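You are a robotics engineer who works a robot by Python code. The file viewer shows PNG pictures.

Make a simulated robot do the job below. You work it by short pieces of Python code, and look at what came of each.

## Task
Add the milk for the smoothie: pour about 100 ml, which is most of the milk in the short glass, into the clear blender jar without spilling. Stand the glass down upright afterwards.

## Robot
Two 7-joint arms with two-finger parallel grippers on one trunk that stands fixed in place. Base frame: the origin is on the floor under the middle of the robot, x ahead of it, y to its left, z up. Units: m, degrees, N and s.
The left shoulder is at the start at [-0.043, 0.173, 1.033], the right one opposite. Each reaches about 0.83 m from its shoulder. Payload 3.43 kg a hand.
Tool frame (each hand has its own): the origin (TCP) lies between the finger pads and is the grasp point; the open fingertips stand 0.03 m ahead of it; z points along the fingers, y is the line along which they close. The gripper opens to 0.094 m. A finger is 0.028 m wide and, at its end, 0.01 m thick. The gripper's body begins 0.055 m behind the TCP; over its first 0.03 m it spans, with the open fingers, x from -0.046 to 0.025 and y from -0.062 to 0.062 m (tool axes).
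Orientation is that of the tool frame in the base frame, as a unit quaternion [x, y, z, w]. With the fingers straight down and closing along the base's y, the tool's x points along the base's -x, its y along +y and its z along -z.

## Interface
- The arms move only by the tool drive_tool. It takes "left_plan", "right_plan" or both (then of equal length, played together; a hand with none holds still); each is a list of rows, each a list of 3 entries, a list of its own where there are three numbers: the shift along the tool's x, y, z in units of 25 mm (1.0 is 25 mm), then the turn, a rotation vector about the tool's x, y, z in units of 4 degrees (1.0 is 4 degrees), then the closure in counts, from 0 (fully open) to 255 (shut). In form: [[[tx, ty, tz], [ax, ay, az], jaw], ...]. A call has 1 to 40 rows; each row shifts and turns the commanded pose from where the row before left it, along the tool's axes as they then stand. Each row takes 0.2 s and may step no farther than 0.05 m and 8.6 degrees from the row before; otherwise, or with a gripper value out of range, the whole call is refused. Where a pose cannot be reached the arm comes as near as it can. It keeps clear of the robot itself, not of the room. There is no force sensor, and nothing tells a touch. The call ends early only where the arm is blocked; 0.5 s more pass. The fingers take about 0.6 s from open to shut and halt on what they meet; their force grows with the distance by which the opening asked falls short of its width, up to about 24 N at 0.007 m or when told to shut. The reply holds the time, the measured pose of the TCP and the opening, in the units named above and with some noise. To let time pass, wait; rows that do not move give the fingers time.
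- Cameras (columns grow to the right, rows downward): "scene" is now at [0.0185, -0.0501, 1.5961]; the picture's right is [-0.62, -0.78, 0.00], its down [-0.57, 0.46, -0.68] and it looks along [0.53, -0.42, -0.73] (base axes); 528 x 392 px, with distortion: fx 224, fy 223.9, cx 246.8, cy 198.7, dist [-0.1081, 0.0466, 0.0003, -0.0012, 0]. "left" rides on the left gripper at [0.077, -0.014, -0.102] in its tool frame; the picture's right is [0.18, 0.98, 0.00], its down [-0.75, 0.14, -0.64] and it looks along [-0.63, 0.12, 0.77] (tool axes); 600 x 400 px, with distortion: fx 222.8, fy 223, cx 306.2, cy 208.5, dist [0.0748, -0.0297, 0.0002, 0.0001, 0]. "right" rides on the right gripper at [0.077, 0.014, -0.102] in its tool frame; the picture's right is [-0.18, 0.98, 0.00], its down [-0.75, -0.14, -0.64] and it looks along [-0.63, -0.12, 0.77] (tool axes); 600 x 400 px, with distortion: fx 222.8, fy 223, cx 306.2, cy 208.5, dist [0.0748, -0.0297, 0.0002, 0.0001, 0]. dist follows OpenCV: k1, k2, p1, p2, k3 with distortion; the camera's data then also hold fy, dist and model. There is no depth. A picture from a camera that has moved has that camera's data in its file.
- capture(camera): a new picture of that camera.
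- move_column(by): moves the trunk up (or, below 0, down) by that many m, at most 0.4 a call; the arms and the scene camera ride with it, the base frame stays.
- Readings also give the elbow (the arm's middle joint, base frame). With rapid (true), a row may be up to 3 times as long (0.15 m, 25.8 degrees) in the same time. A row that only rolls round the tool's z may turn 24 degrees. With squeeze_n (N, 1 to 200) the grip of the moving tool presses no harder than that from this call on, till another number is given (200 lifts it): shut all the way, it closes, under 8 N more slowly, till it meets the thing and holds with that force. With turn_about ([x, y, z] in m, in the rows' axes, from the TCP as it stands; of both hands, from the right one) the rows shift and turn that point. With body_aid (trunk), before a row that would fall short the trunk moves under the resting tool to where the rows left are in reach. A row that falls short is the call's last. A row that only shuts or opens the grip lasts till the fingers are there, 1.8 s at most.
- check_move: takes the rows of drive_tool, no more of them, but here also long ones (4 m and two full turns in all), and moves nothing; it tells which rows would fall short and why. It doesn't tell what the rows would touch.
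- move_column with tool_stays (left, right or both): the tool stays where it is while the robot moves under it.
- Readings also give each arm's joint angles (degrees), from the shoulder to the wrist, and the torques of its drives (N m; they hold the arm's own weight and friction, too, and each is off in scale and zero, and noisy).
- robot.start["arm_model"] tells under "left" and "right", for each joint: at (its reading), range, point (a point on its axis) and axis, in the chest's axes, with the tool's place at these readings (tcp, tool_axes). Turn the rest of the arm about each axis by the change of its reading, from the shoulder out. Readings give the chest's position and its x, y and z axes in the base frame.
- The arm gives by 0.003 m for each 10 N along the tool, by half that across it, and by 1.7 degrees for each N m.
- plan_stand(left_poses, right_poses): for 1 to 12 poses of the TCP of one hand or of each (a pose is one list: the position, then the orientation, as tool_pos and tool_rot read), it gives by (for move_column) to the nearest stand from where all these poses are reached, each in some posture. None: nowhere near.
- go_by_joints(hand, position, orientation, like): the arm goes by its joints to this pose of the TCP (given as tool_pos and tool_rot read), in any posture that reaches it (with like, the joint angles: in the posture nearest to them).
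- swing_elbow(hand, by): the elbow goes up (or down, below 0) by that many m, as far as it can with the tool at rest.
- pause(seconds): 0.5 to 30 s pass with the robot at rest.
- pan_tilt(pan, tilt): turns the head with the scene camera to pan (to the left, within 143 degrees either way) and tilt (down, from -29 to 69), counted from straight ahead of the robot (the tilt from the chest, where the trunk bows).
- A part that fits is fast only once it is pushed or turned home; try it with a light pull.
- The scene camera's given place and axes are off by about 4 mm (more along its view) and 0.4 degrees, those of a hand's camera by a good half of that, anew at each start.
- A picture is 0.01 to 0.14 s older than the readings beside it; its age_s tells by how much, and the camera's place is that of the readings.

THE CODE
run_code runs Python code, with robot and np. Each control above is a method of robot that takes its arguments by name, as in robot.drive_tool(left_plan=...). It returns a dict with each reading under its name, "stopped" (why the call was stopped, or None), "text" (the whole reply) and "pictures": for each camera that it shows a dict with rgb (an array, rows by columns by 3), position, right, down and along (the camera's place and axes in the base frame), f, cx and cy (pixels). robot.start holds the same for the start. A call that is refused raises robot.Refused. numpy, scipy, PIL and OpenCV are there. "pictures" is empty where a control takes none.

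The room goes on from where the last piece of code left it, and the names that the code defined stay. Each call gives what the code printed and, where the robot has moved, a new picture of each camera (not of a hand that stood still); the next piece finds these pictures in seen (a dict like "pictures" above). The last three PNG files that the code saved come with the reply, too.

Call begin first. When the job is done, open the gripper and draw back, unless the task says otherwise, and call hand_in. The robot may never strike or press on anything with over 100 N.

Request:
begin()

```text
The code runs in /workdir/runs/start0.
time: 0.0
left_tool_pos: [0.2149, 0.1733, 1.2536]
left_tool_rot: [0.001, 1.0, 0.0, 0.0]
left_gripper_width: 0.094
left_joint angles: [24.6, -16.5, 43.5, 87.0, -10.1, 104.5, 14.0]
left_joint torques: [-1.2, -4.33, 0.7, -5.58, 0.14, 0.01, 0.1]
left_elbow: [-0.059, 0.237, 1.3522]
right_tool_pos: [0.0423, -0.4317, 1.3009]
right_tool_rot: [0.0, 1.0, -0.001, 0.0]
right_gripper_width: 0.0941
right_joint angles: [61.7, -25.2, -1.8, 71.1, -4.0, 113.1, -66.9]
right_joint torques: [-0.05, -5.71, 0.45, -5.15, 0.02, 0.01, 0.0]
right_elbow: [-0.0578, -0.1932, 1.3539]
trunk travel left (down, up): [-0.307, 0.029]
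chest position: [-0.0729, -0.0005, 1.0357]
chest axes: [[0.9934, 0.0002, -0.1147], [-0.0002, 1.0, 0.0], [0.1147, 0.0, 0.9934]]
head pan, tilt: [-38.5, 47.2]
at 0 s; pictures: scene, right, left
```

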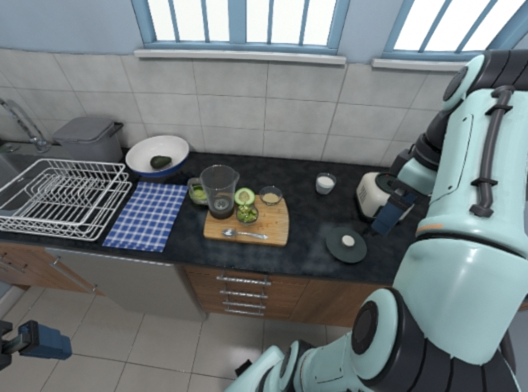

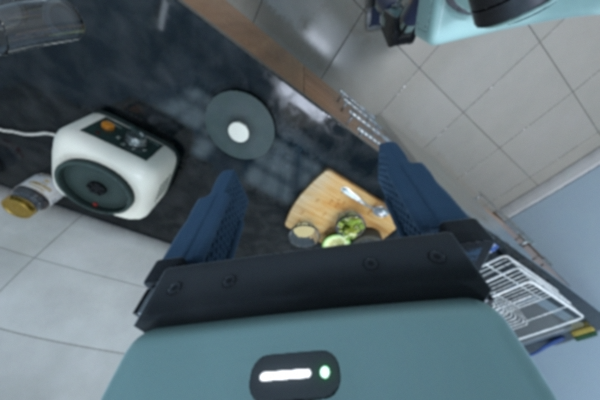

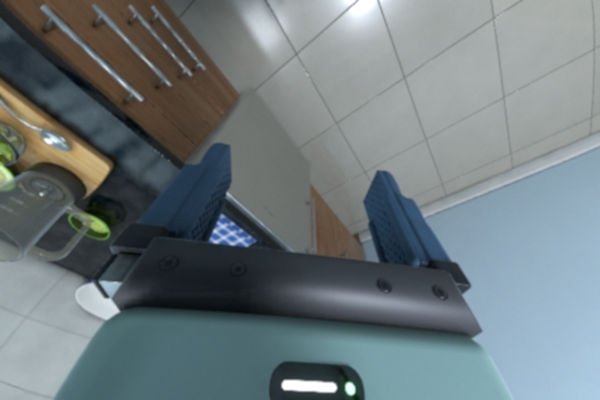

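```python
import cv2, numpy as np
from PIL import Image
print(robot.start.keys())
for k,v in robot.start.items():
    if k not in('pictures','text'): print(k,v)
for c,p in robot.start['pictures'].items():
    print(c,{k:(v if k!='rgb' else v.shape) for k,v in p.items()})
p=robot.start['pictures']['scene']
im=Image.fromarray(p['rgb']).crop((160,130,420,290)).resize((1300,800),Image.LANCZOS); im.save('z.png')
```

```text
dict_keys(['stopped', 'text', 'time', 'left_tool_pos', 'left_tool_rot', 'left_gripper_width', 'left_joint angles', 'left_joint torques', 'left_elbow', 'right_tool_pos', 'right_tool_rot', 'right_gripper_width', 'right_joint angles', 'right_joint torques', 'right_elbow', 'trunk travel left (down, up)', 'chest position', 'chest axes', 'head pan, tilt', 'pictures', 'arm_model'])
stopped None
time 0.0
left_tool_pos [0.2149, 0.1733, 1.2536]
left_tool_rot [0.001, 1.0, 0.0, 0.0]
left_gripper_width 0.094
left_joint angles [24.6, -16.5, 43.5, 87.0, -10.1, 104.5, 14.0]
left_joint torques [-1.2, -4.33, 0.7, -5.58, 0.14, 0.01, 0.1]
left_elbow [-0.059, 0.237, 1.3522]
right_tool_pos [0.0423, -0.4317, 1.3009]
right_tool_rot [0.0, 1.0, -0.001, 0.0]
right_gripper_width 0.0941
right_joint angles [61.7, -25.2, -1.8, 71.1, -4.0, 113.1, -66.9]
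right_joint torques [-0.05, -5.71, 0.45, -5.15, 0.02, 0.01, 0.0]
right_elbow [-0.0578, -0.1932, 1.3539]
trunk travel left (down, up) [-0.307, 0.029]
chest position [-0.0729, -0.0005, 1.0357]
chest axes [[0.9934, 0.0002, -0.1147], [-0.0002, 1.0, 0.0], [0.1147, 0.0, 0.9934]]
head pan, tilt [-38.5, 47.2]
arm_model {'left': {'at': [24.58, -16.46, 43.52, 87.01, -10.14, 104.54, 14.01], 'range': [[-129.0, 129.0], [-84.0, 118.0], [-147.0, 147.0], [2.0, 147.0], [-164.0, 164.0], [-115.0, 115.0], [-172.0, 172.0]], 'point': [[0.03, 0.1192, -0.1485], [0.03, 0.1734, 0.0], [0.0051, 0.1945, 0.091], [-0.0205, 0.235, 0.3144], [0.0548, 0.2209, 0.3812], [0.2378, 0.1735, 0.4535], [0.2458, 0.1735, 0.384]], 'axis': [[0.0, 0.3429, 0.9394], [-0.416, 0.8543, -0.3118], [0.2577, -0.2181, -0.9413], [0.299, 0.9444, -0.137], [-0.9041, 0.2344, -0.3573], [0.2406, 0.9702, 0.0277], [-0.1148, 0.0001, 0.9934]], 'slides': [False, False, False, False, False, False, False], 'tcp': [0.2613, 0.1734, 0.2499], 'tool_axes': [[-0.9934, 0.0001, -0.1148], [0.0001, 1.0, -0.0001], [0.1148, -0.0001, -0.9934]]}, 'right': {'at': [61.66, -25.15, -1.8, 71.06, -4.04, 113.12, -66.87], 'range': [[-129.0, 129.0], [-84.0, 118.0], [-147.0, 147.0], [2.0, 147.0], [-164.0, 164.0], [-115.0, 115.0], [-172.0, 172.0]], 'point': [[0.03, -0.1192, -0.1485], [0.03, -0.1734, 0.0], [0.0105, -0.1695, 0.0947], [-0.0208, -0.1924, 0.3198], [-0.0022, -0.2611, 0.3924], [0.0614, -0.4322, 0.4798], [0.0693, -0.4322, 0.4103]], 'axis': [[0.0, 0.3429, -0.9394], [0.8802, 0.4459, 0.1628], [-0.2018, 0.041, 0.9786], [0.8933, 0.4175, 0.1667], [0.3145, -0.8453, 0.432], [0.9137, 0.393, 0.1038], [0.1133, -0.001, -0.9936]], 'slides': [False, False, False, False, False, False, False], 'tcp': [0.0846, -0.4324, 0.2761], 'tool_axes': [[-0.9936, -0.0002, -0.1133], [-0.0001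, 1.0, -0.001], [0.1133, -0.001, -0.9936]]}}
scene {'position': array([ 0.0185, -0.0501,  1.5961]), 'right': array([-0.6225, -0.7826,  0.    ]), 'down': array([-0.5742,  0.4568, -0.6794]), 'along': array([ 0.5317, -0.423 , -0.7337]), 'f': 224.0, 'cx': 246.8, 'cy': 198.7, 'fy': 223.9, 'dist': array([-0.1081,  0.0466,  0.0003, -0.0012,  0.    ]), 'model': 'radial', 'age_s': 0.043, 'rgb': (392, 528, 3)}
right {'position': array([-0.0333, -0.4186,  1.4043]), 'right': array([ 0.1844,  0.9829, -0.0017]), 'down': array([ 0.754 , -0.1403,  0.6417]), 'along': array([ 0.6305, -0.1196, -0.767 ]), 'f': 222.8, 'cx': 306.2, 'cy': 208.5, 'fy': 223.0, 'dist': array([ 0.0748, -0.0297,  0.0002,  0.0001,  0.    ]), 'model': 'radial', 'age_s': 0.027, 'rgb': (400, 600, 3)}
left {'position': array([0.1403, 0.1575, 1.3574]), 'right': array([-1.850e-01,  9.828e-01, -9.000e-04]), 'down': array([0.7527, 0.1423, 0.6429]), 'along': array([ 0.6319,  0.1182, -0.766 ]), 'f': 222.8, 'cx': 306.2, 'cy': 208.5, 'fy': 223.0, 'dist': array([ 0.0748, -0.0297,  0.0002,  0.0001,  0.    ]), 'model': 'radial', 'age_s': 0.037, 'rgb': (400, 600, 3)}
at 0 s; pictures: z.png
```

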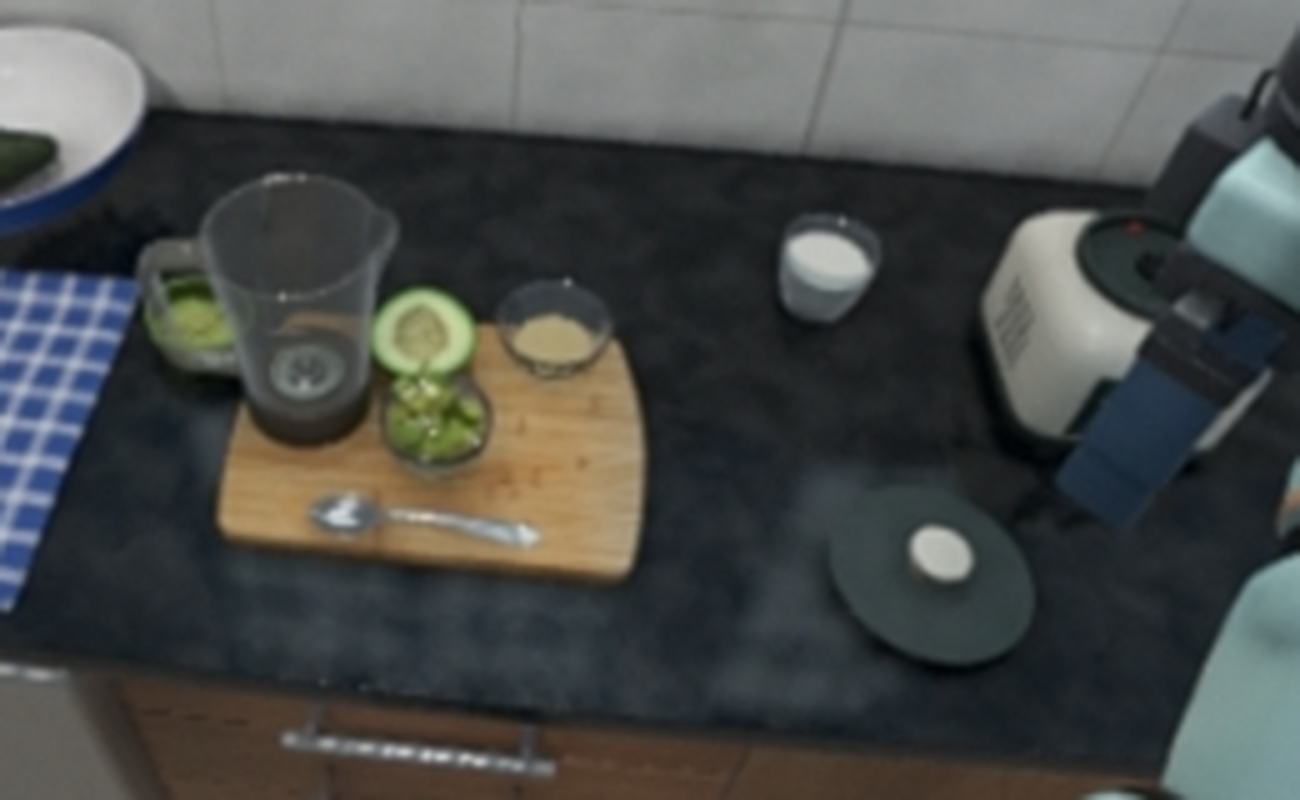

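```python
from scipy.spatial.transform import Rotation as Rot
from scipy.optimize import least_squares
np.set_printoptions(precision=4,suppress=True)
def Kmat(p): return np.array([[p['f'],0,p['cx']],[0,p.get('fy',p['f']),p['cy']],[0,0,1.]])
def Rc(p): return np.array([p['right'],p['down'],p['along']]).T
def ray(p,u,v):
    n=cv2.undistortPointsIter(np.array([[[u,v]]],float),Kmat(p),np.array(p['dist'],float),None,None,(cv2.TERM_CRITERIA_COUNT|cv2.TERM_CRITERIA_EPS,100,1e-9))[0,0]
    d=Rc(p)@np.array([n[0],n[1],1]); return np.array(p['position']),d/np.linalg.norm(d)
def proj(p,X):
    X=np.atleast_2d(X); c=(X-np.array(p['position']))@Rc(p)
    return cv2.projectPoints(c.reshape(-1,1,3),np.zeros(3),np.zeros(3),Kmat(p),np.array(p['dist'],float))[0].reshape(-1,2)
def onz(p,u,v,z):
    o,d=ray(p,u,v); return o+d*(z-o[2])/d[2]
def tri(obs):
    A=np.zeros((3,3));b=np.zeros(3)
    rs=[ray(*o) for o in obs]
    for o,d in rs:
        M=np.eye(3)-np.outer(d,d);A+=M;b+=M@o
    X=np.linalg.solve(A,b)
    return X,[round(float(np.linalg.norm(np.cross(X-o,d))),4) for o,d in rs]
def zoom(p,box,name,s=None,pts=None,grid=True,gain=1.0):
    x0,y0,x1,y1=box
    if s is None: s=max(1,int(min(1300/(x1-x0),1000/(y1-y0))))
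    rgb=p['rgb']
    if gain!=1.0: rgb=(255*(rgb/255.)**(1/gain)).astype(np.uint8)
    im=np.array(Image.fromarray(rgb).crop(box).resize(((x1-x0)*s,(y1-y0)*s),Image.BICUBIC))
    if grid:
        st=10 if (x1-x0)<160 else (20 if (x1-x0)<330 else 50)
        for x in range(-(-x0//st)*st,x1,st):
            X=int((x-x0+.5)*s); cv2.line(im,(X,0),(X,8),(255,255,0),1); cv2.putText(im,str(x),(X-12,20),0,0.4,(255,255,0),1)
        for y in range(-(-y0//st)*st,y1,st):
            Y=int((y-y0+.5)*s); cv2.line(im,(0,Y),(8,Y),(255,255,0),1); cv2.putText(im,str(y),(10,Y+4),0,0.4,(255,255,0),1)
    if pts is not None:
        for q in pts:
            cv2.circle(im,(int((q[0]-x0+.5)*s),int((q[1]-y0+.5)*s)),1,(255,0,0),-1)
    Image.fromarray(im).save(name)
P0=robot.start['pictures']
S,Rr,L=P0['scene'],P0['right'],P0['left']
print('knob',tri([(S,348,240.3),(Rr,238.5,131.5)]))
print('spoon bowl',tri([(S,228.5,232.3),(Rr,380,211.5),(L,56,141)]))
print('spoon end',tri([(S,267,236.5),(Rr,343,189)]))
print('board corner',tri([(S,285,245),(Rr,329,170)]))
print('seed',tri([(S,270.5,197.5),(Rr,305,232)]))
print('jar bottom',tri([(S,221.5,203.5),(L,40,187)]))
for z in (0.85,0.9): print(z,onz(S,323,191,z),onz(S,221,210,z),onz(S,200,265,z),onz(S,380,280,z),onz(S,200,152,z),onz(S,380,167,z))
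zoom(Rr,(0,0,420,280),'z.png'); zoom(L,(0,60,200,330),'z2.png')
```

```text
knob (array([ 0.1237, -0.5994,  0.918 ]), [0.0002, 0.0002])
spoon bowl (array([ 0.4195, -0.2881,  0.9191]), [0.0031, 0.0035, 0.0036])
spoon end (array([ 0.3233, -0.386 ,  0.9113]), [0.0002, 0.0002])
board corner (array([ 0.2601, -0.4154,  0.9062]), [0.0013, 0.0013])
seed (array([ 0.4452, -0.5128,  0.9319]), [0.0002, 0.0002])
jar bottom (array([ 0.5074, -0.3212,  0.9708]), [0.0032, 0.0032])
0.85 [ 0.3727 -0.795   0.85  ] [ 0.5766 -0.3509  0.85  ] [ 0.4094 -0.1459  0.85  ] [-0.0379 -0.6047  0.85  ] [ 1.0084 -0.4975  0.85  ] [ 0.2908 -1.1972  0.85  ]
0.9 [ 0.349 -0.745  0.9  ] [ 0.5392 -0.3308  0.9   ] [ 0.3832 -0.1395  0.9   ] [-0.0341 -0.5675  0.9   ] [ 0.942  -0.4676  0.9   ] [ 0.2726 -1.1203  0.9   ]
at 0 s; pictures: z.png, z2.png
```

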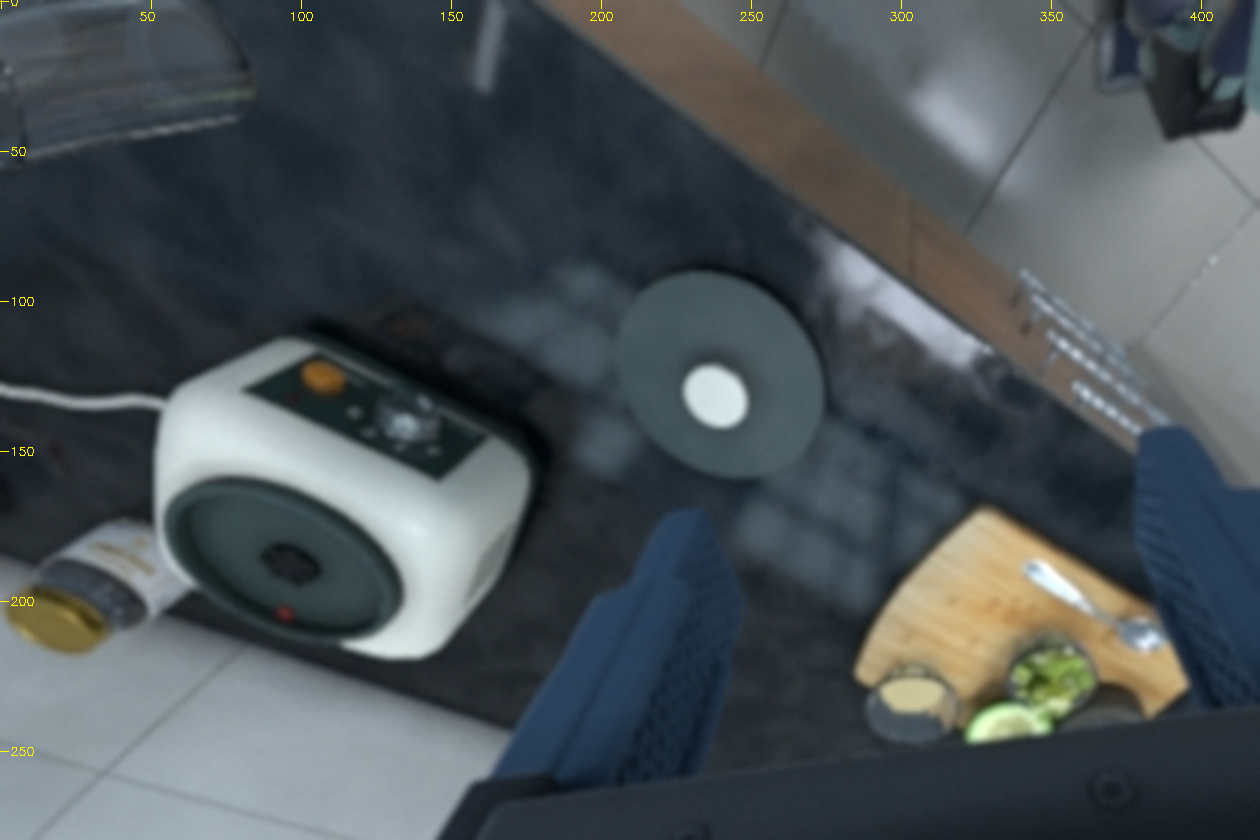

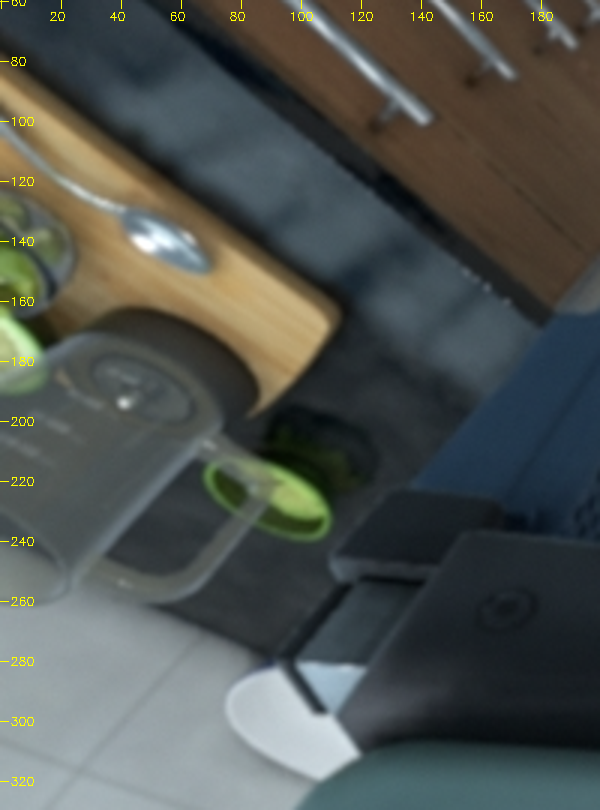

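```python
from scipy.spatial.transform import Slerp
ST=dict(robot.start)
def upd(r):
    global ST
    for k,v in r.items():
        if k not in('pictures','text'): ST[k]=v
    return r
def pose(h): return np.array(ST[h+'_tool_pos'],float),Rot.from_quat(ST[h+'_tool_rot'])
JAW={'left':0,'right':0}
def rows_from(p,R,poses,jaw):
    rows=[]
    for i,(p2,R2) in enumerate(poses):
        t=R.inv().apply(p2-p)/0.025; a=np.degrees((R.inv()*R2).as_rotvec())/4
        rows.append([[float(x) for x in t],[float(x) for x in a],int(jaw)])
        p,R=p2,R2
    return rows
def interp(p,R,p2,R2,step=0.03,ang=6,n=None,smooth=True):
    d=np.linalg.norm(p2-p); rv=(R.inv()*R2).as_rotvec(); a=np.degrees(np.linalg.norm(rv))
    if n is None: n=max(1,int(np.ceil(max(d/step,a/ang)*(1.57 if smooth else 1))))
    out=[]
    for i in range(1,n+1):
        s=i/n
        if smooth: s=0.5-0.5*np.cos(np.pi*s)
        out.append((p+(p2-p)*s,R*Rot.from_rotvec(rv*s)))
    return out
def brief(h):
    p,R=pose(h)
    print(h,'t',ST['time'],'pos',p,'z',R.apply([0,0,1]),'x',R.apply([1,0,0]),'w',ST[h+'_gripper_width'],'\n  q',ST[h+'_joint angles'],'elb',ST[h+'_elbow'],'chest',ST['chest position'],'stopped',ST['stopped'])
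def play(h,poses,jaw=None,**kw):
    if jaw is not None: JAW[h]=jaw
    p,R=pose(h); rows=rows_from(p,R,poses,JAW[h])
    for i in range(0,len(rows),40):
        r=upd(robot.drive_tool(**{h+'_plan':rows[i:i+40]},**kw))
        if r['stopped']: print('STOPPED',r['stopped']); break
    return r
def move(h,p2,R2=None,step=0.03,ang=6,n=None,jaw=None,**kw):
    p,R=pose(h)
    if R2 is None: R2=R
    r=play(h,interp(p,R,np.array(p2,float),R2,step,ang,n),jaw,**kw); brief(h); return r
def check(h,poses):
    p,R=pose(h); r=robot.check_move(**{h+'_plan':rows_from(p,R,poses,JAW[h])}); print(r['text']); return r
def ori(head,pitch,roll=0):
    # head: heading of the fingers (deg), pitch down (deg), roll about tool z; roll 0: camera below/behind
    return Rot.from_euler('z',head,degrees=True)*Rot.from_euler('y',pitch-90,degrees=True)*Rot.from_quat([0,1,0,0])*Rot.from_euler('z',roll,degrees=True)
AM=robot.start['arm_model']
def fk(h,q,chest=None,allpts=False):
    m=AM[h]; R=np.eye(3); t=np.zeros(3); pts=[]
    for i in range(7):
        P=np.array(m['point'][i]); pts.append(R@P+t)
        ax=np.array(m['axis'][i]); ax=ax/np.linalg.norm(ax)
        Ri=Rot.from_rotvec(ax*np.radians(q[i]-m['at'][i])).as_matrix()
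        t=R@(P-Ri@P)+t; R=R@Ri
    cp,ca=chest if chest is not None else (np.array(ST['chest position']),np.array(ST['chest axes']))
    C=ca.T
    p=C@(R@np.array(m['tcp'])+t)+cp; Rt=C@R@np.array(m['tool_axes']).T
    if allpts: return p,Rot.from_matrix(Rt),np.array([C@x+cp for x in pts])
    return p,Rot.from_matrix(Rt)
print(fk('right',ST['right_joint angles'],allpts=True))
print(ori(-55,90).as_matrix(),ori(0,0).as_matrix())
r=check('right',[(np.array([0.22,-0.60,1.22]),ori(-50,75))])
print(r.keys())
```

```text
(array([ 0.0428, -0.4327,  1.3003]), Rotation.from_matrix(array([[-1.    , -0.0005, -0.0008],
                            [-0.0005,  1.    , -0.0013],
                            [ 0.0008, -0.0013, -1.    ]])), array([[-0.0601, -0.1197,  0.8847],
       [-0.0431, -0.1739,  1.0323],
       [-0.0516, -0.1699,  1.1286],
       [-0.0569, -0.1926,  1.3558],
       [-0.0301, -0.2613,  1.4258],
       [ 0.043 , -0.4324,  1.5053],
       [ 0.0429, -0.4325,  1.4354]]))
[[-0.5736  0.8192  0.    ]
 [ 0.8192  0.5736  0.    ]
 [ 0.      0.     -1.    ]] [[-0.  0.  1.]
 [ 0.  1.  0.]
 [-1.  0. -0.]]
every row is in reach
dict_keys(['stopped', 'text', 'every row is in reach', 'pictures'])
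at 0 s; pictures: scene
```

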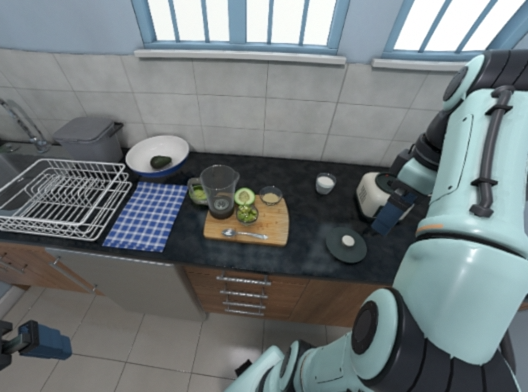

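```python
r=move('right',[0.24,-0.62,1.18],ori(-50,72))
V1=robot.capture(camera='right')['pictures']['right']
zoom(V1,(200,40,420,240),'z.png')
```

```text
right t 3.7 pos [ 0.2402 -0.6201  1.1797] z [ 0.1946 -0.237  -0.9518] x [-0.6113  0.7296 -0.3067] w 0.0941 
  q [60.3, 6.5, 11.6, 56.8, -8.4, 79.3, -2.9] elb [0.0254, -0.336, 1.3042] chest [-0.0729, -0.0005, 1.0357] stopped None
at 4 s; pictures: scene, right, z.png
```

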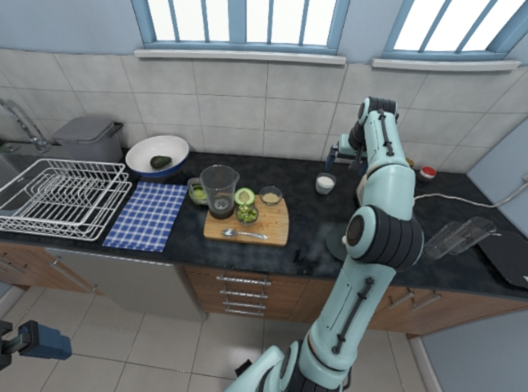

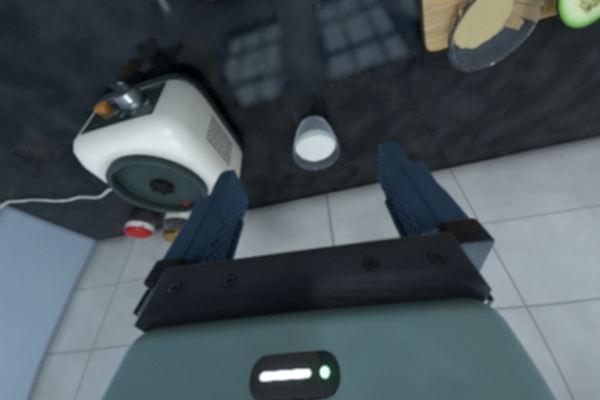

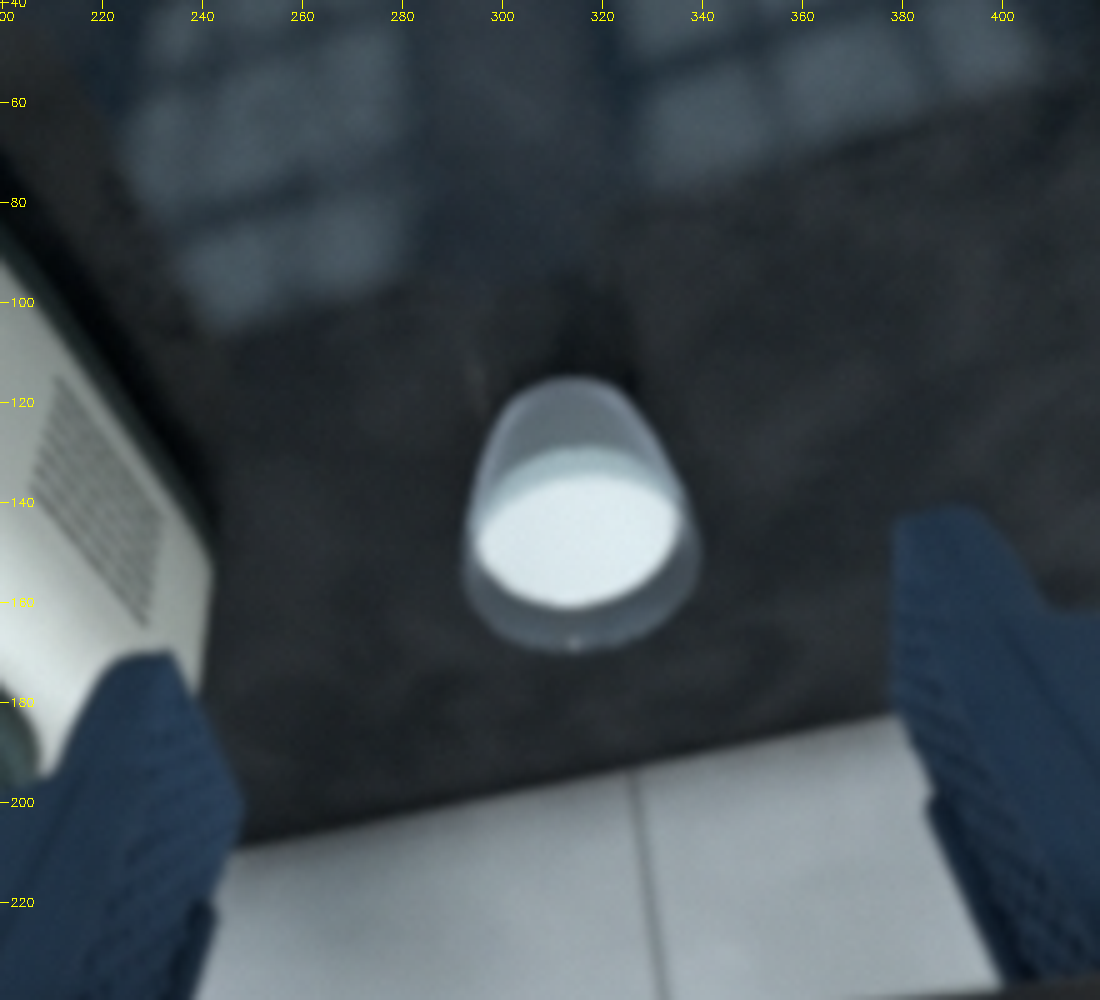

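```python
print('rim',tri([(S,325.7,179.3),(V1,316,151.5)]))
print('milk',tri([(S,325,182.3),(V1,315,145)]))
print(onz(V1,314.5,128,0.89))
print('jar rim',onz(S,219,177,1.1),onz(S,219,177,1.15))
def ik(h,p,R,q0,w=0.0005,chest=None):
    rg=np.array(AM[h]['range'])
    def f(q):
        a,b=fk(h,q,chest); return np.r_[(a-p)*10,(b.inv()*R).as_rotvec(),w*np.radians(q-q0)]
    s=least_squares(f,np.clip(q0,rg[:,0]+1.1,rg[:,1]-1.1),bounds=(rg[:,0]+1,rg[:,1]-1),x_scale=50)
    return s.x,np.linalg.norm(s.fun[:6])
q0=np.array(ST['right_joint angles'])
for head in(-45,-55,-65):
  for pitch in (10,20,30):
    for roll in (0,180):
        q00=q0.copy()
        best=[]
        for j in ([0] if roll==0 else [-160,160]):
            q00[6]=j
            q,e=ik('right',np.array([0.35,-0.75,0.935]),ori(head,pitch,roll),q00)
            print(head,pitch,roll,np.round(q),round(e,4),fk('right',q,allpts=True)[2][3])
```

```text
rim (array([ 0.3682, -0.7757,  0.9369]), [0.0018, 0.0018])
milk (array([ 0.366 , -0.7738,  0.9219]), [0.0015, 0.0015])
[ 0.3583 -0.761   0.89  ]
jar rim [ 0.5125 -0.325   1.1   ] [ 0.4627 -0.2973  1.15  ]
-45 10 0 [ 71.  37.  19.  85. -21. -39.  -2.] 0.0 [ 0.0563 -0.4478  1.1748]
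-45 10 180 [  59.   36.    0.   85.  -22.  -42. -171.] 0.0 [ 0.0877 -0.4306  1.1813]
-45 10 180 [ 77.  39.  28.  85. -21. -38. 171.] 0.0 [ 0.0394 -0.4566  1.1682]
-45 20 0 [ 71.  34.  20.  84. -21. -24.  -2.] 0.0 [ 0.0541 -0.4401  1.1901]
-45 20 180 [  63.   33.    8.   84.  -25.  -26. -171.] 0.0 [ 0.0732 -0.4292  1.195 ]
-45 20 180 [ 76.  35.  27.  83. -17. -23. 171.] 0.0 [ 0.0422 -0.4467  1.1855]
-45 30 0 [ 72.  33.  23.  79. -19.  -8.  -4.] 0.0 [ 0.0523 -0.4371  1.196 ]
-45 30 180 [  68.   32.   17.   79.  -29.   -9. -171.] 0.0 [ 0.0602 -0.4324  1.1987]
-45 30 180 [ 74.  33.  26.  79. -10.  -8. 166.] 0.0 [ 0.0469 -0.4404  1.1938]
-55 10 0 [ 59.  36.   6.  87.  -1. -42.  -9.] 0.0 [ 0.091  -0.4282  1.1825]
-55 10 180 [  39.   37.  -23.   87.   -2.  -43. -171.] 0.0 [ 0.1377 -0.3968  1.1834]
-55 10 180 [ 63.  36.  12.  87.  -0. -42. 167.] 0.0 [ 0.0811 -0.4345  1.1802]
-55 20 0 [ 55.  32.   1.  85.   2. -27.  -9.] 0.0 [ 0.0937 -0.4161  1.1991]
-55 20 180 [  41.   34.  -20.   85.   -5.  -28. -171.] 0.0 [ 0.1254 -0.3947  1.1997]
-55 20 180 [ 59.  33.   8.  85.   5. -28. 166.] 0.0 [ 0.0844 -0.4223  1.1974]
-55 30 0 [ 49.  31.  -7.  80.   3. -11.  -5.] 0.0 [ 0.1035 -0.4043  1.2073]
-55 30 180 [  44.   31.  -14.   80.   -8.  -11. -171.] 0.0 [ 0.1138 -0.3973  1.2074]
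-55 30 180 [ 52.  31.  -2.  80.   9. -12. 166.] 0.0 [ 0.0967 -0.4089  1.2067]
-65 10 0 [ 47.  36.  -5.  86.  19. -44. -16.] 0.0 [ 0.1226 -0.4091  1.1821]
-65 10 180 [  24.   43.  -42.   86.   18.  -39. -171.] 0.0 [ 0.1836 -0.3596  1.1713]
-65 10 180 [ 51.  36.   1.  86.  19. -45. 160.] 0.0 [ 0.1132 -0.4162  1.1808]
-65 20 0 [ 41.  34. -14.  84.  25. -29. -18.] 0.0 [ 0.1293 -0.393   1.198 ]
-65 20 180 [  24.   39.  -42.   84.   15.  -24. -171.] 0.0 [ 0.1732 -0.3583  1.1885]
-65 20 180 [ 46.  33.  -7.  84.  27. -30. 157.] 0.0 [ 0.1186 -0.4013  1.1977]
-65 30 0 [ 27.  36. -37.  79.  20.  -9.  -1.] 0.0 [ 0.1576 -0.366   1.1997]
-65 30 180 [  77.   38.   43.   79. -126.   33.  -75.] 0.0 [ 0.0484 -0.45    1.1759]
-65 30 180 [ 30.  35. -31.  79.  30. -10. 166.] 0.0 [ 0.149  -0.3725  1.2021]
at 4 s; pictures: none, as the robot has not moved
```

```python
r=move('right',[0.335,-0.715,1.05],ori(-55,72))
V2=robot.capture(camera='right')['pictures']['right']
zoom(V2,(220,20,420,220),'z.png')
```

```text
right t 6.0 pos [ 0.3259 -0.704   1.0609] z [ 0.1809 -0.2487 -0.9515] x [-0.5525  0.7747 -0.3075] w 0.0941 
  q [51.7, 42.9, 11.5, 13.6, -18.1, 86.3, 1.4] elb [0.1302, -0.4243, 1.1469] chest [-0.0726, -0.0005, 1.0376] stopped None
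at 6 s; pictures: scene, right, z.png
```

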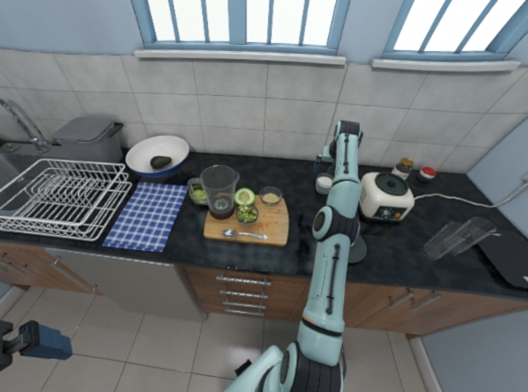

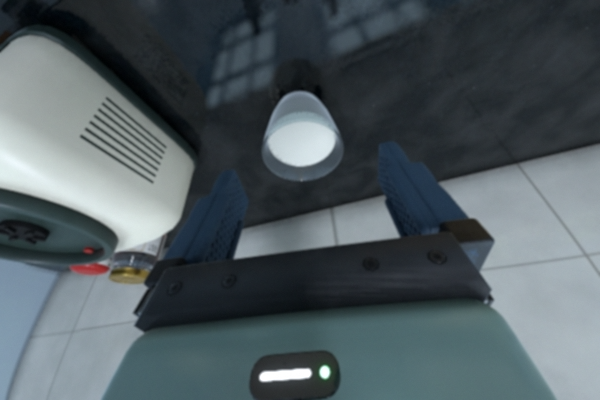

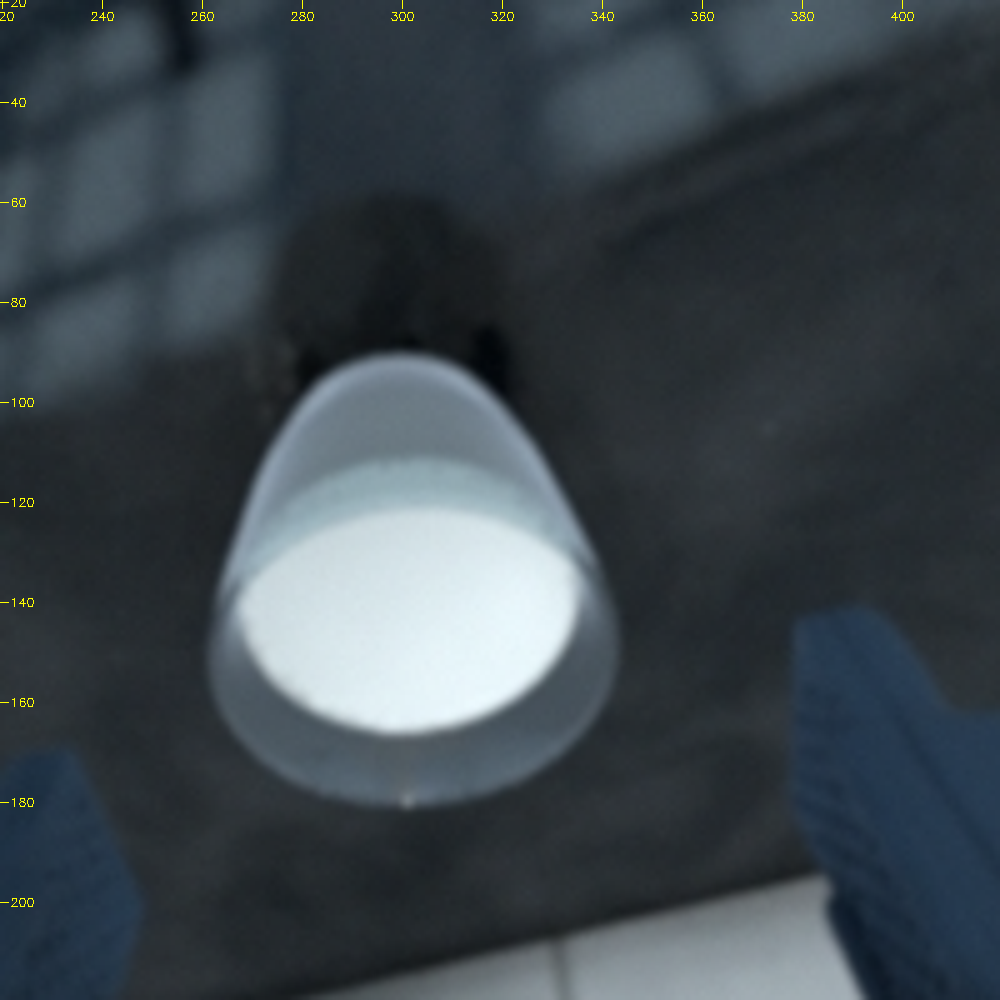

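```python
print('corner',tri([(V1,326,193),(V2,331.5,206.3),(S,321,161)]))
def circ(c,r,n=360):
    t=np.linspace(0,2*np.pi,n); return np.c_[c[0]+r*np.cos(t),c[1]+r*np.sin(t),np.full(n,c[2])]
def fitcirc(obs,x0):
    def f(x):
        res=[]
        for p,pts in obs:
            for u,v in pts:
                X=onz(p,u,v,x[2]); res.append((np.hypot(X[0]-x[0],X[1]-x[1])-x[3])/np.linalg.norm(X-p['position'])*223)
        return res
    s=least_squares(f,x0,x_scale=0.01); return s.x,np.round(s.fun,1)
def zp(box,s,pts): return [(box[0]+x/s-.5,box[1]+y/s-.5) for x,y in pts]
rim2=zp((220,20),5,[(210,660),(618,650),(408,806),(420,508),(270,768),(540,768),(300,540),(540,542)])
milk2=zp((220,20),5,[(410,457),(400,733),(240,610),(582,590),(290,698),(520,695),(310,492),(510,490)])
rim1=zp((200,40),5,[(463,565),(702,550),(575,653),(590,473),(500,628),(660,623),(520,492),(650,485)])
milk1=zp((200,40),5,[(580,447),(570,607),(476,540),(680,520),(510,588),(640,583),(520,467),(640,464)])
print(fitcirc([(V1,rim1),(V2,rim2)],[0.366,-0.774,0.94,0.04]))
print(fitcirc([(V1,milk1),(V2,milk2)],[0.366,-0.774,0.94,0.04]))
print('base corner',tri([(V1,242,152),(V2,197,160)]))
print('red dot',tri([(V1,186,204),(V2,90,251),(Rr,94.5,204)]))
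for q in [(197,160),(130,85),(70,38)]: print(onz(V2,*q,0.88))
```

```text
corner (array([ 0.5018, -0.9299,  0.8877]), [0.0013, 0.002, 0.0016])
(array([ 0.3566, -0.7627,  0.9601,  0.0421]), array([ 0.4,  0.3, -0.5,  0.9, -1.3, -0.9,  0.6,  0.6,  0.5,  1.1, -0. ,
       -0.5,  0.6,  0.1, -0.9, -0.9]))
(array([ 0.3565, -0.7627,  0.9402,  0.0372]), array([ 0.4, -0.3,  0.1, -0. , -0.7, -0.9,  0. , -0.5,  0.7,  0.3,  0. ,
        0.9,  0.5, -0. , -0.6, -0.7]))
base corner (array([ 0.251 , -0.8727,  0.9043]), [0.0018, 0.0018])
red dot (array([ 0.1796, -0.9017,  1.0337]), [0.0012, 0.001, 0.0004])
[ 0.2488 -0.9029  0.88  ]
[ 0.1794 -0.8118  0.88  ]
[ 0.1374 -0.7831  0.88  ]
at 6 s; pictures: none, as the robot has not moved
```

```python
G=np.array([0.3566,-0.7627,0.0])
def hv(head): return np.array([np.cos(np.radians(head)),np.sin(np.radians(head)),0])
Z=np.array([0,0,1.])
r=move('right',G-0.12*hv(-55)+1.04*Z,ori(-55,50))
r=move('right',G-0.09*hv(-55)+0.975*Z,ori(-55,50))
V3=robot.capture(camera='right')['pictures']['right']
zoom(V3,(210,50,410,250),'z.png',pts=np.r_[proj(V3,circ([0.3566,-0.7627,0.9601],0.0421,60)),proj(V3,circ([0.3566,-0.7627,0.9402],0.0372,60))])
```

```text
right t 7.9 pos [ 0.2874 -0.665   1.0395] z [ 0.3701 -0.5266 -0.7653] x [-0.4404  0.6259 -0.6436] w 0.0941 
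  q [60.4, 7.6, 10.3, 89.7, -20.1, 23.8, 14.2] elb [0.0297, -0.3397, 1.2991] chest [-0.0737, -0.0, 1.0357] stopped None
right t 9.2 pos [ 0.3057 -0.689   0.9751] z [ 0.3701 -0.5266 -0.7653] x [-0.4404  0.6259 -0.6436] w 0.0941 
  q [57.4, 17.2, 6.6, 86.2, -24.9, 17.8, 18.6] elb [0.0567, -0.3726, 1.2652] chest [-0.0737, -0.0, 1.0357] stopped None
at 9 s; pictures: scene, right, z.png
```

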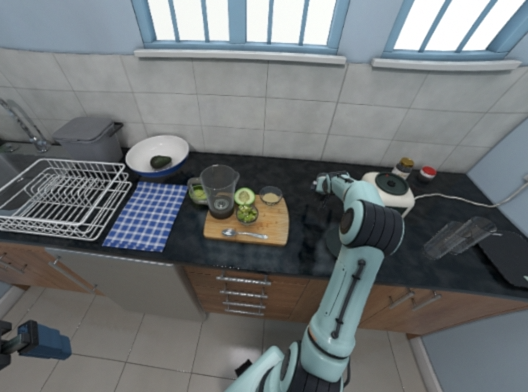

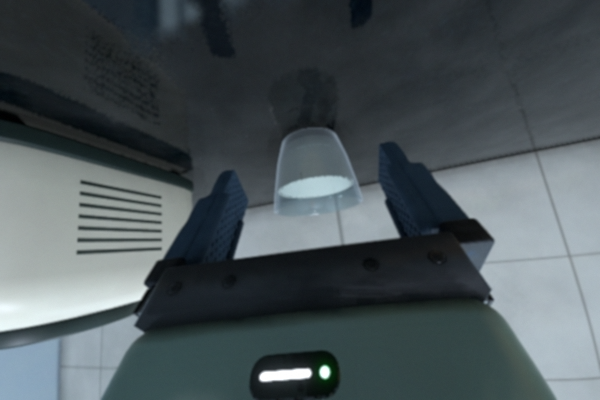

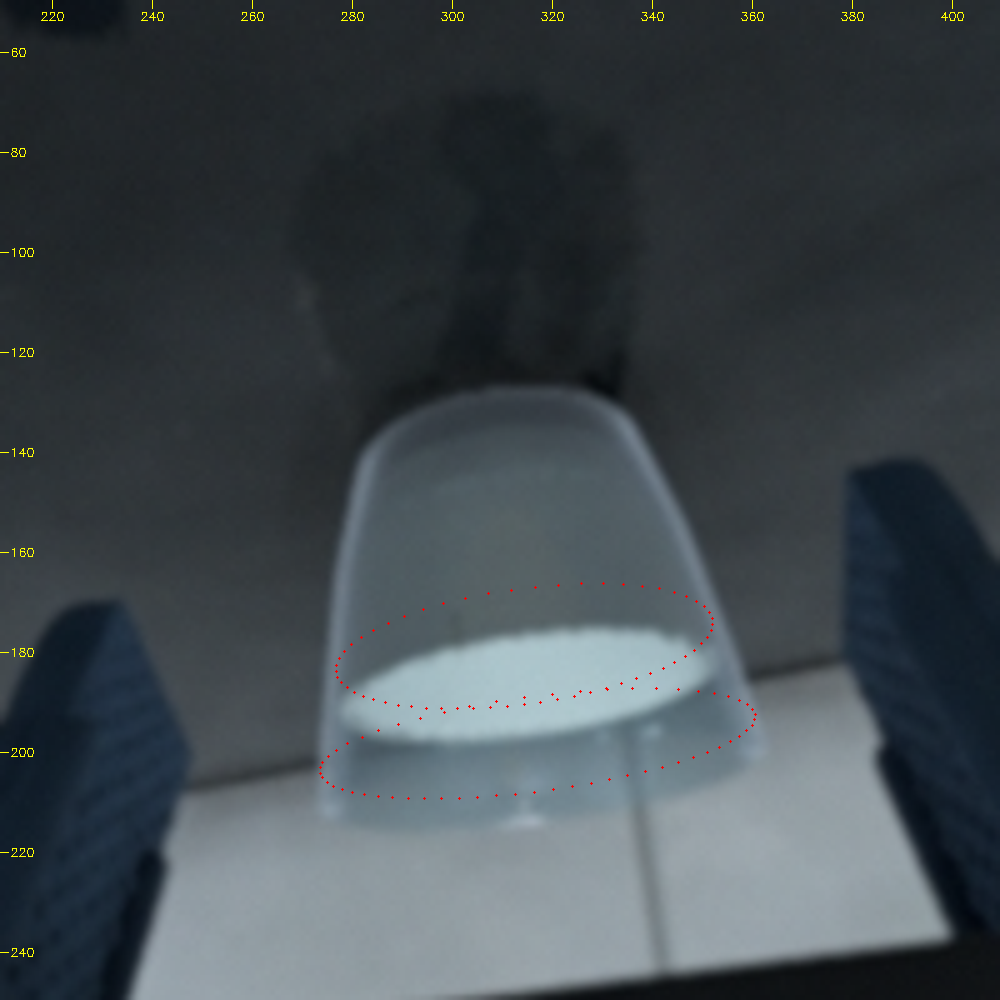

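```python
def fitcirc2(obs,x0):
    def f(x):
        res=[]
        for p,pts in obs:
            c=proj(p,circ(x[:3],x[3],1441))
            for q in pts:
                d=np.linalg.norm(c-np.array(q),axis=1); i=min(max(d.argmin(),1),1439)
                t=c[i+1]-c[i-1]; t/=np.linalg.norm(t); e=np.array(q)-c[i]
                res.append(t[0]*e[1]-t[1]*e[0])
        return res
    s=least_squares(f,x0,x_scale=0.01,diff_step=1e-5); return s.x,np.round(s.fun,1)
rim3=zp((210,50),5,[(319,805),(765,748),(430,830),(600,812),(700,785)])
milk3=zp((210,50),5,[(340,712),(718,662),(530,635),(620,628),(440,743),(560,730),(650,706),(420,664)])
rimf,e=fitcirc2([(V1,rim1),(V2,rim2),(V3,rim3)],[0.3566,-0.7627,0.967,0.041]);print(rimf,e)
milkf,e=fitcirc2([(V1,milk1),(V2,milk2),(V3,milk3)],[0.3566,-0.7627,0.947,0.037]);print(milkf,e)
bot1=zp((200,40),5,[(575,376),(530,387),(615,388)]);bot2=zp((220,20),5,[(400,351),(340,368),(460,369)]);bot3=zp((210,50),5,[(530,385),(450,398),(590,392),(390,428)])
botf,e=fitcirc2([(V1,bot1),(V2,bot2),(V3,bot3)],[0.3566,-0.7627,0.89,0.028]);print(botf,e)
print('corner',tri([(V1,326,193),(V2,331.5,206.3),(S,321,161),(V3,336,193)]))
zoom(V3,(260,110,375,225),'z.png',gain=1.5,pts=np.r_[proj(V3,circ(rimf[:3],rimf[3],60)),proj(V3,circ(milkf[:3],milkf[3],60)),proj(V3,circ(botf[:3],botf[3],60))])
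```

```text
[ 0.3529 -0.7564  0.968   0.0407] [ 1.1  0.  -0.4  1.1 -0.8 -1.   1.   0.7 -0.2  1.  -0.5 -0.7 -0.2 -0.3
 -1.3 -1.   0.9  0.7  0.6  0.3 -0.3]
[ 0.352  -0.7549  0.9506  0.0354] [ 0.9 -0.1  1.1 -0.3 -0.2 -0.9  0.8 -0.3  0.7  0.1 -0.5  1.2  0.1  0.
 -0.9 -0.6  0.4 -0.1 -0.2  0.2  0.2 -0.5 -0.8 -1.2]
[ 0.3507 -0.7526  0.9043  0.0262] [ 0.7  1.2  0.3 -0.1 -0.6 -0.3 -0.  -0.2  0.2 -0.2]
corner (array([ 0.4844, -0.904 ,  0.9096]), [0.0036, 0.0003, 0.0036, 0.0012])
at 9 s; pictures: z.png
```

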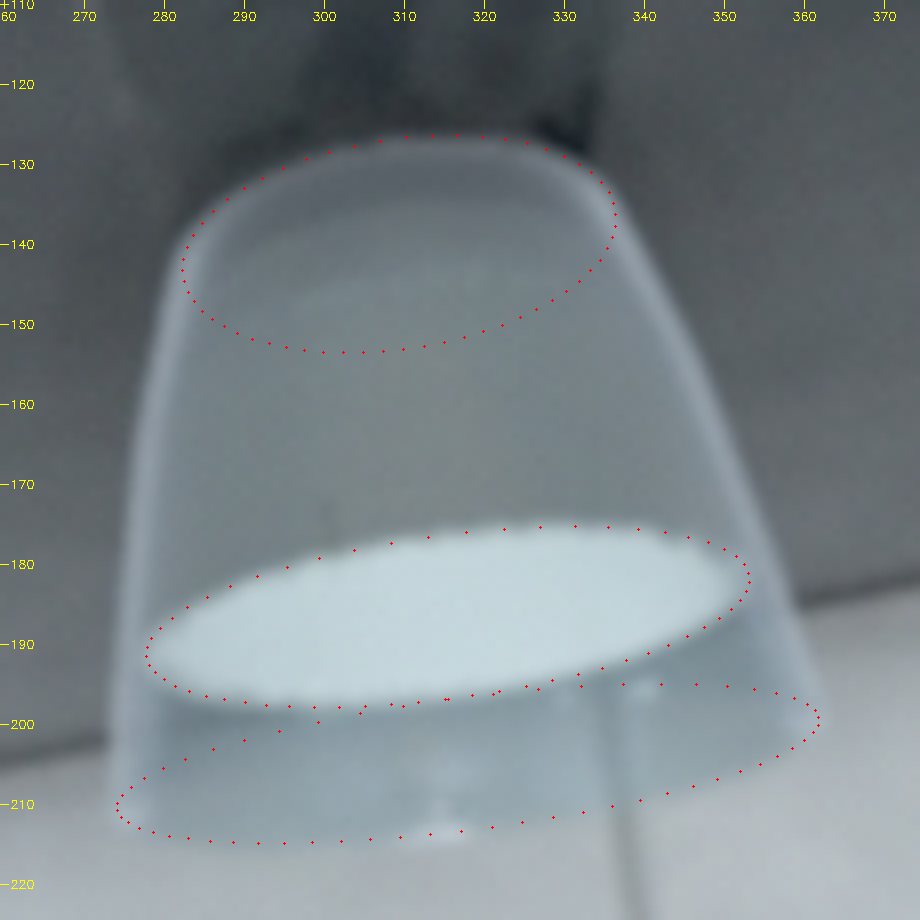

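```python
G=np.array([0.352,-0.755,0.0])
r=move('right',G-0.09*hv(-55)+1.02*Z,ori(-55,55))
tgt=(G-0.06*hv(-95)+1.02*Z,ori(-95,58))
r=check('right',[tgt])
if r.get('every row is in reach') is not None or 'every row' in r['text']:
    r=move('right',*tgt)
    V4=robot.capture(camera='right')['pictures']['right']
    zoom(V4,(210,30,410,230),'z.png',pts=np.r_[proj(V4,circ(rimf[:3],rimf[3],60)),proj(V4,circ(milkf[:3],milkf[3],60)),proj(V4,circ(botf[:3],botf[3],60))])
```

```text
right t 10.5 pos [ 0.2998 -0.6792  1.021 ] z [ 0.331  -0.4708 -0.8178] x [-0.4694  0.6697 -0.5755] w 0.0941 
  q [60.2, 13.9, 11.1, 80.7, -18.6, 31.6, 11.9] elb [0.0471, -0.3673, 1.2773] chest [-0.0737, -0.0, 1.0357] stopped None
every row is in reach
right t 13.2 pos [ 0.3586 -0.6971  1.0189] z [-0.0472 -0.5273 -0.8484] x [ 0.0776  0.8448 -0.5294] w 0.0941 
  q [37.4, 36.8, -4.8, 40.4, -34.8, 66.5, 59.7] elb [0.1504, -0.3839, 1.1869] chest [-0.0737, -0.0, 1.0357] stopped None
at 13 s; pictures: scene, right, z.png
```

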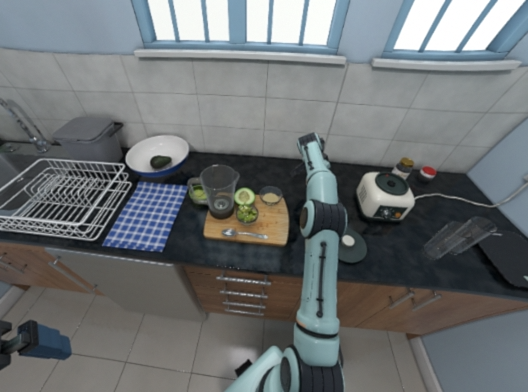

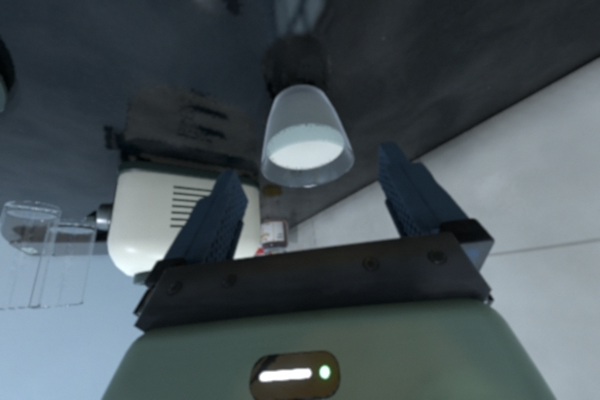

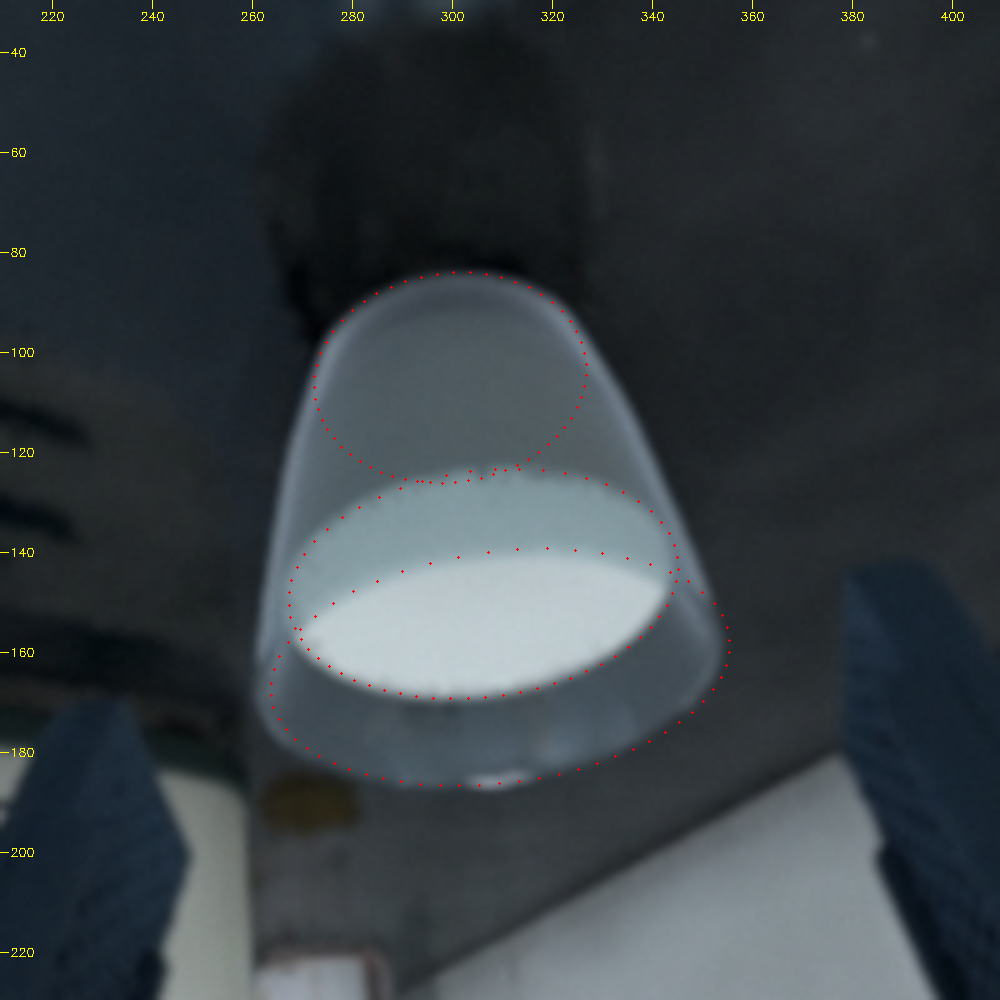

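```python
rim4=zp((210,30),5,[(257,690),(727,640),(450,787),(320,760),(620,750),(690,702)])
milk4=zp((210,30),5,[(288,610),(676,560),(520,467),(440,700),(350,680),(580,672),(380,495),(620,488)])
bot4=zp((210,30),5,[(465,270),(400,285),(530,285),(350,315)])
def fitall():
    def f(x):
        res=[]
        for (z,r),obs in zip([(x[2],x[3]),(x[4],x[5]),(x[6],x[7])],[RIM,MILK,BOT]):
            for p,pts in obs:
                c=proj(p,circ([x[0],x[1],z],r,1441))
                for q in pts:
                    d=np.linalg.norm(c-np.array(q),axis=1); i=min(max(d.argmin(),1),1439)
                    t=c[i+1]-c[i-1]; t/=np.linalg.norm(t); e=np.array(q)-c[i]
                    res.append(t[0]*e[1]-t[1]*e[0])
        return res
    s=least_squares(f,[0.352,-0.755,0.968,0.0407,0.9506,0.0354,0.904,0.026],x_scale=0.01,diff_step=1e-5); return s.x,np.std(s.fun)
RIM=[(V1,rim1),(V2,rim2),(V3,rim3),(V4,rim4)];MILK=[(V1,milk1),(V2,milk2),(V3,milk3),(V4,milk4)];BOT=[(V1,bot1),(V2,bot2),(V3,bot3),(V4,bot4)]
gx,e=fitall();print(gx,e)
r=move('right',G-0.085*hv(-62)+1.02*Z,ori(-62,45))
r=move('right',G-0.082*hv(-62)+0.955*Z,ori(-62,38))
V5=robot.capture(camera='right')['pictures']['right']
print(V5['position'])
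def gpts(p,g=None):
    g=gx if g is None else g
    return np.concatenate([proj(p,circ([g[0],g[1],g[i]],g[i+1],60)) for i in (2,4,6)])
zoom(V5,(250,130,400,270),'z.png',gain=1.5,pts=gpts(V5))
```

```text
[ 0.352  -0.755   0.9688  0.0404  0.9505  0.0355  0.9043  0.0285] 0.6986009868500805
right t 15.6 pos [ 0.312  -0.6807  1.0207] z [ 0.3259 -0.6214 -0.7125] x [-0.3351  0.6288 -0.7017] w 0.0941 
  q [47.4, 12.6, -0.6, 88.3, -45.4, 20.2, 46.1] elb [0.0579, -0.3513, 1.2851] chest [-0.0722, 0.0006, 1.0362] stopped None
right t 17.2 pos [ 0.3133 -0.6815  0.9543] z [ 0.3688 -0.6999 -0.6117] x [-0.2869  0.5403 -0.7911] w 0.0941 
  q [37.7, 18.4, -14.2, 97.5, -126.9, 12.2, 131.4] elb [0.0816, -0.3567, 1.2663] chest [-0.0736, 0.001, 1.0364] stopped None
[ 0.2661 -0.5619  0.9585]
at 17 s; pictures: scene, right, z.png
```

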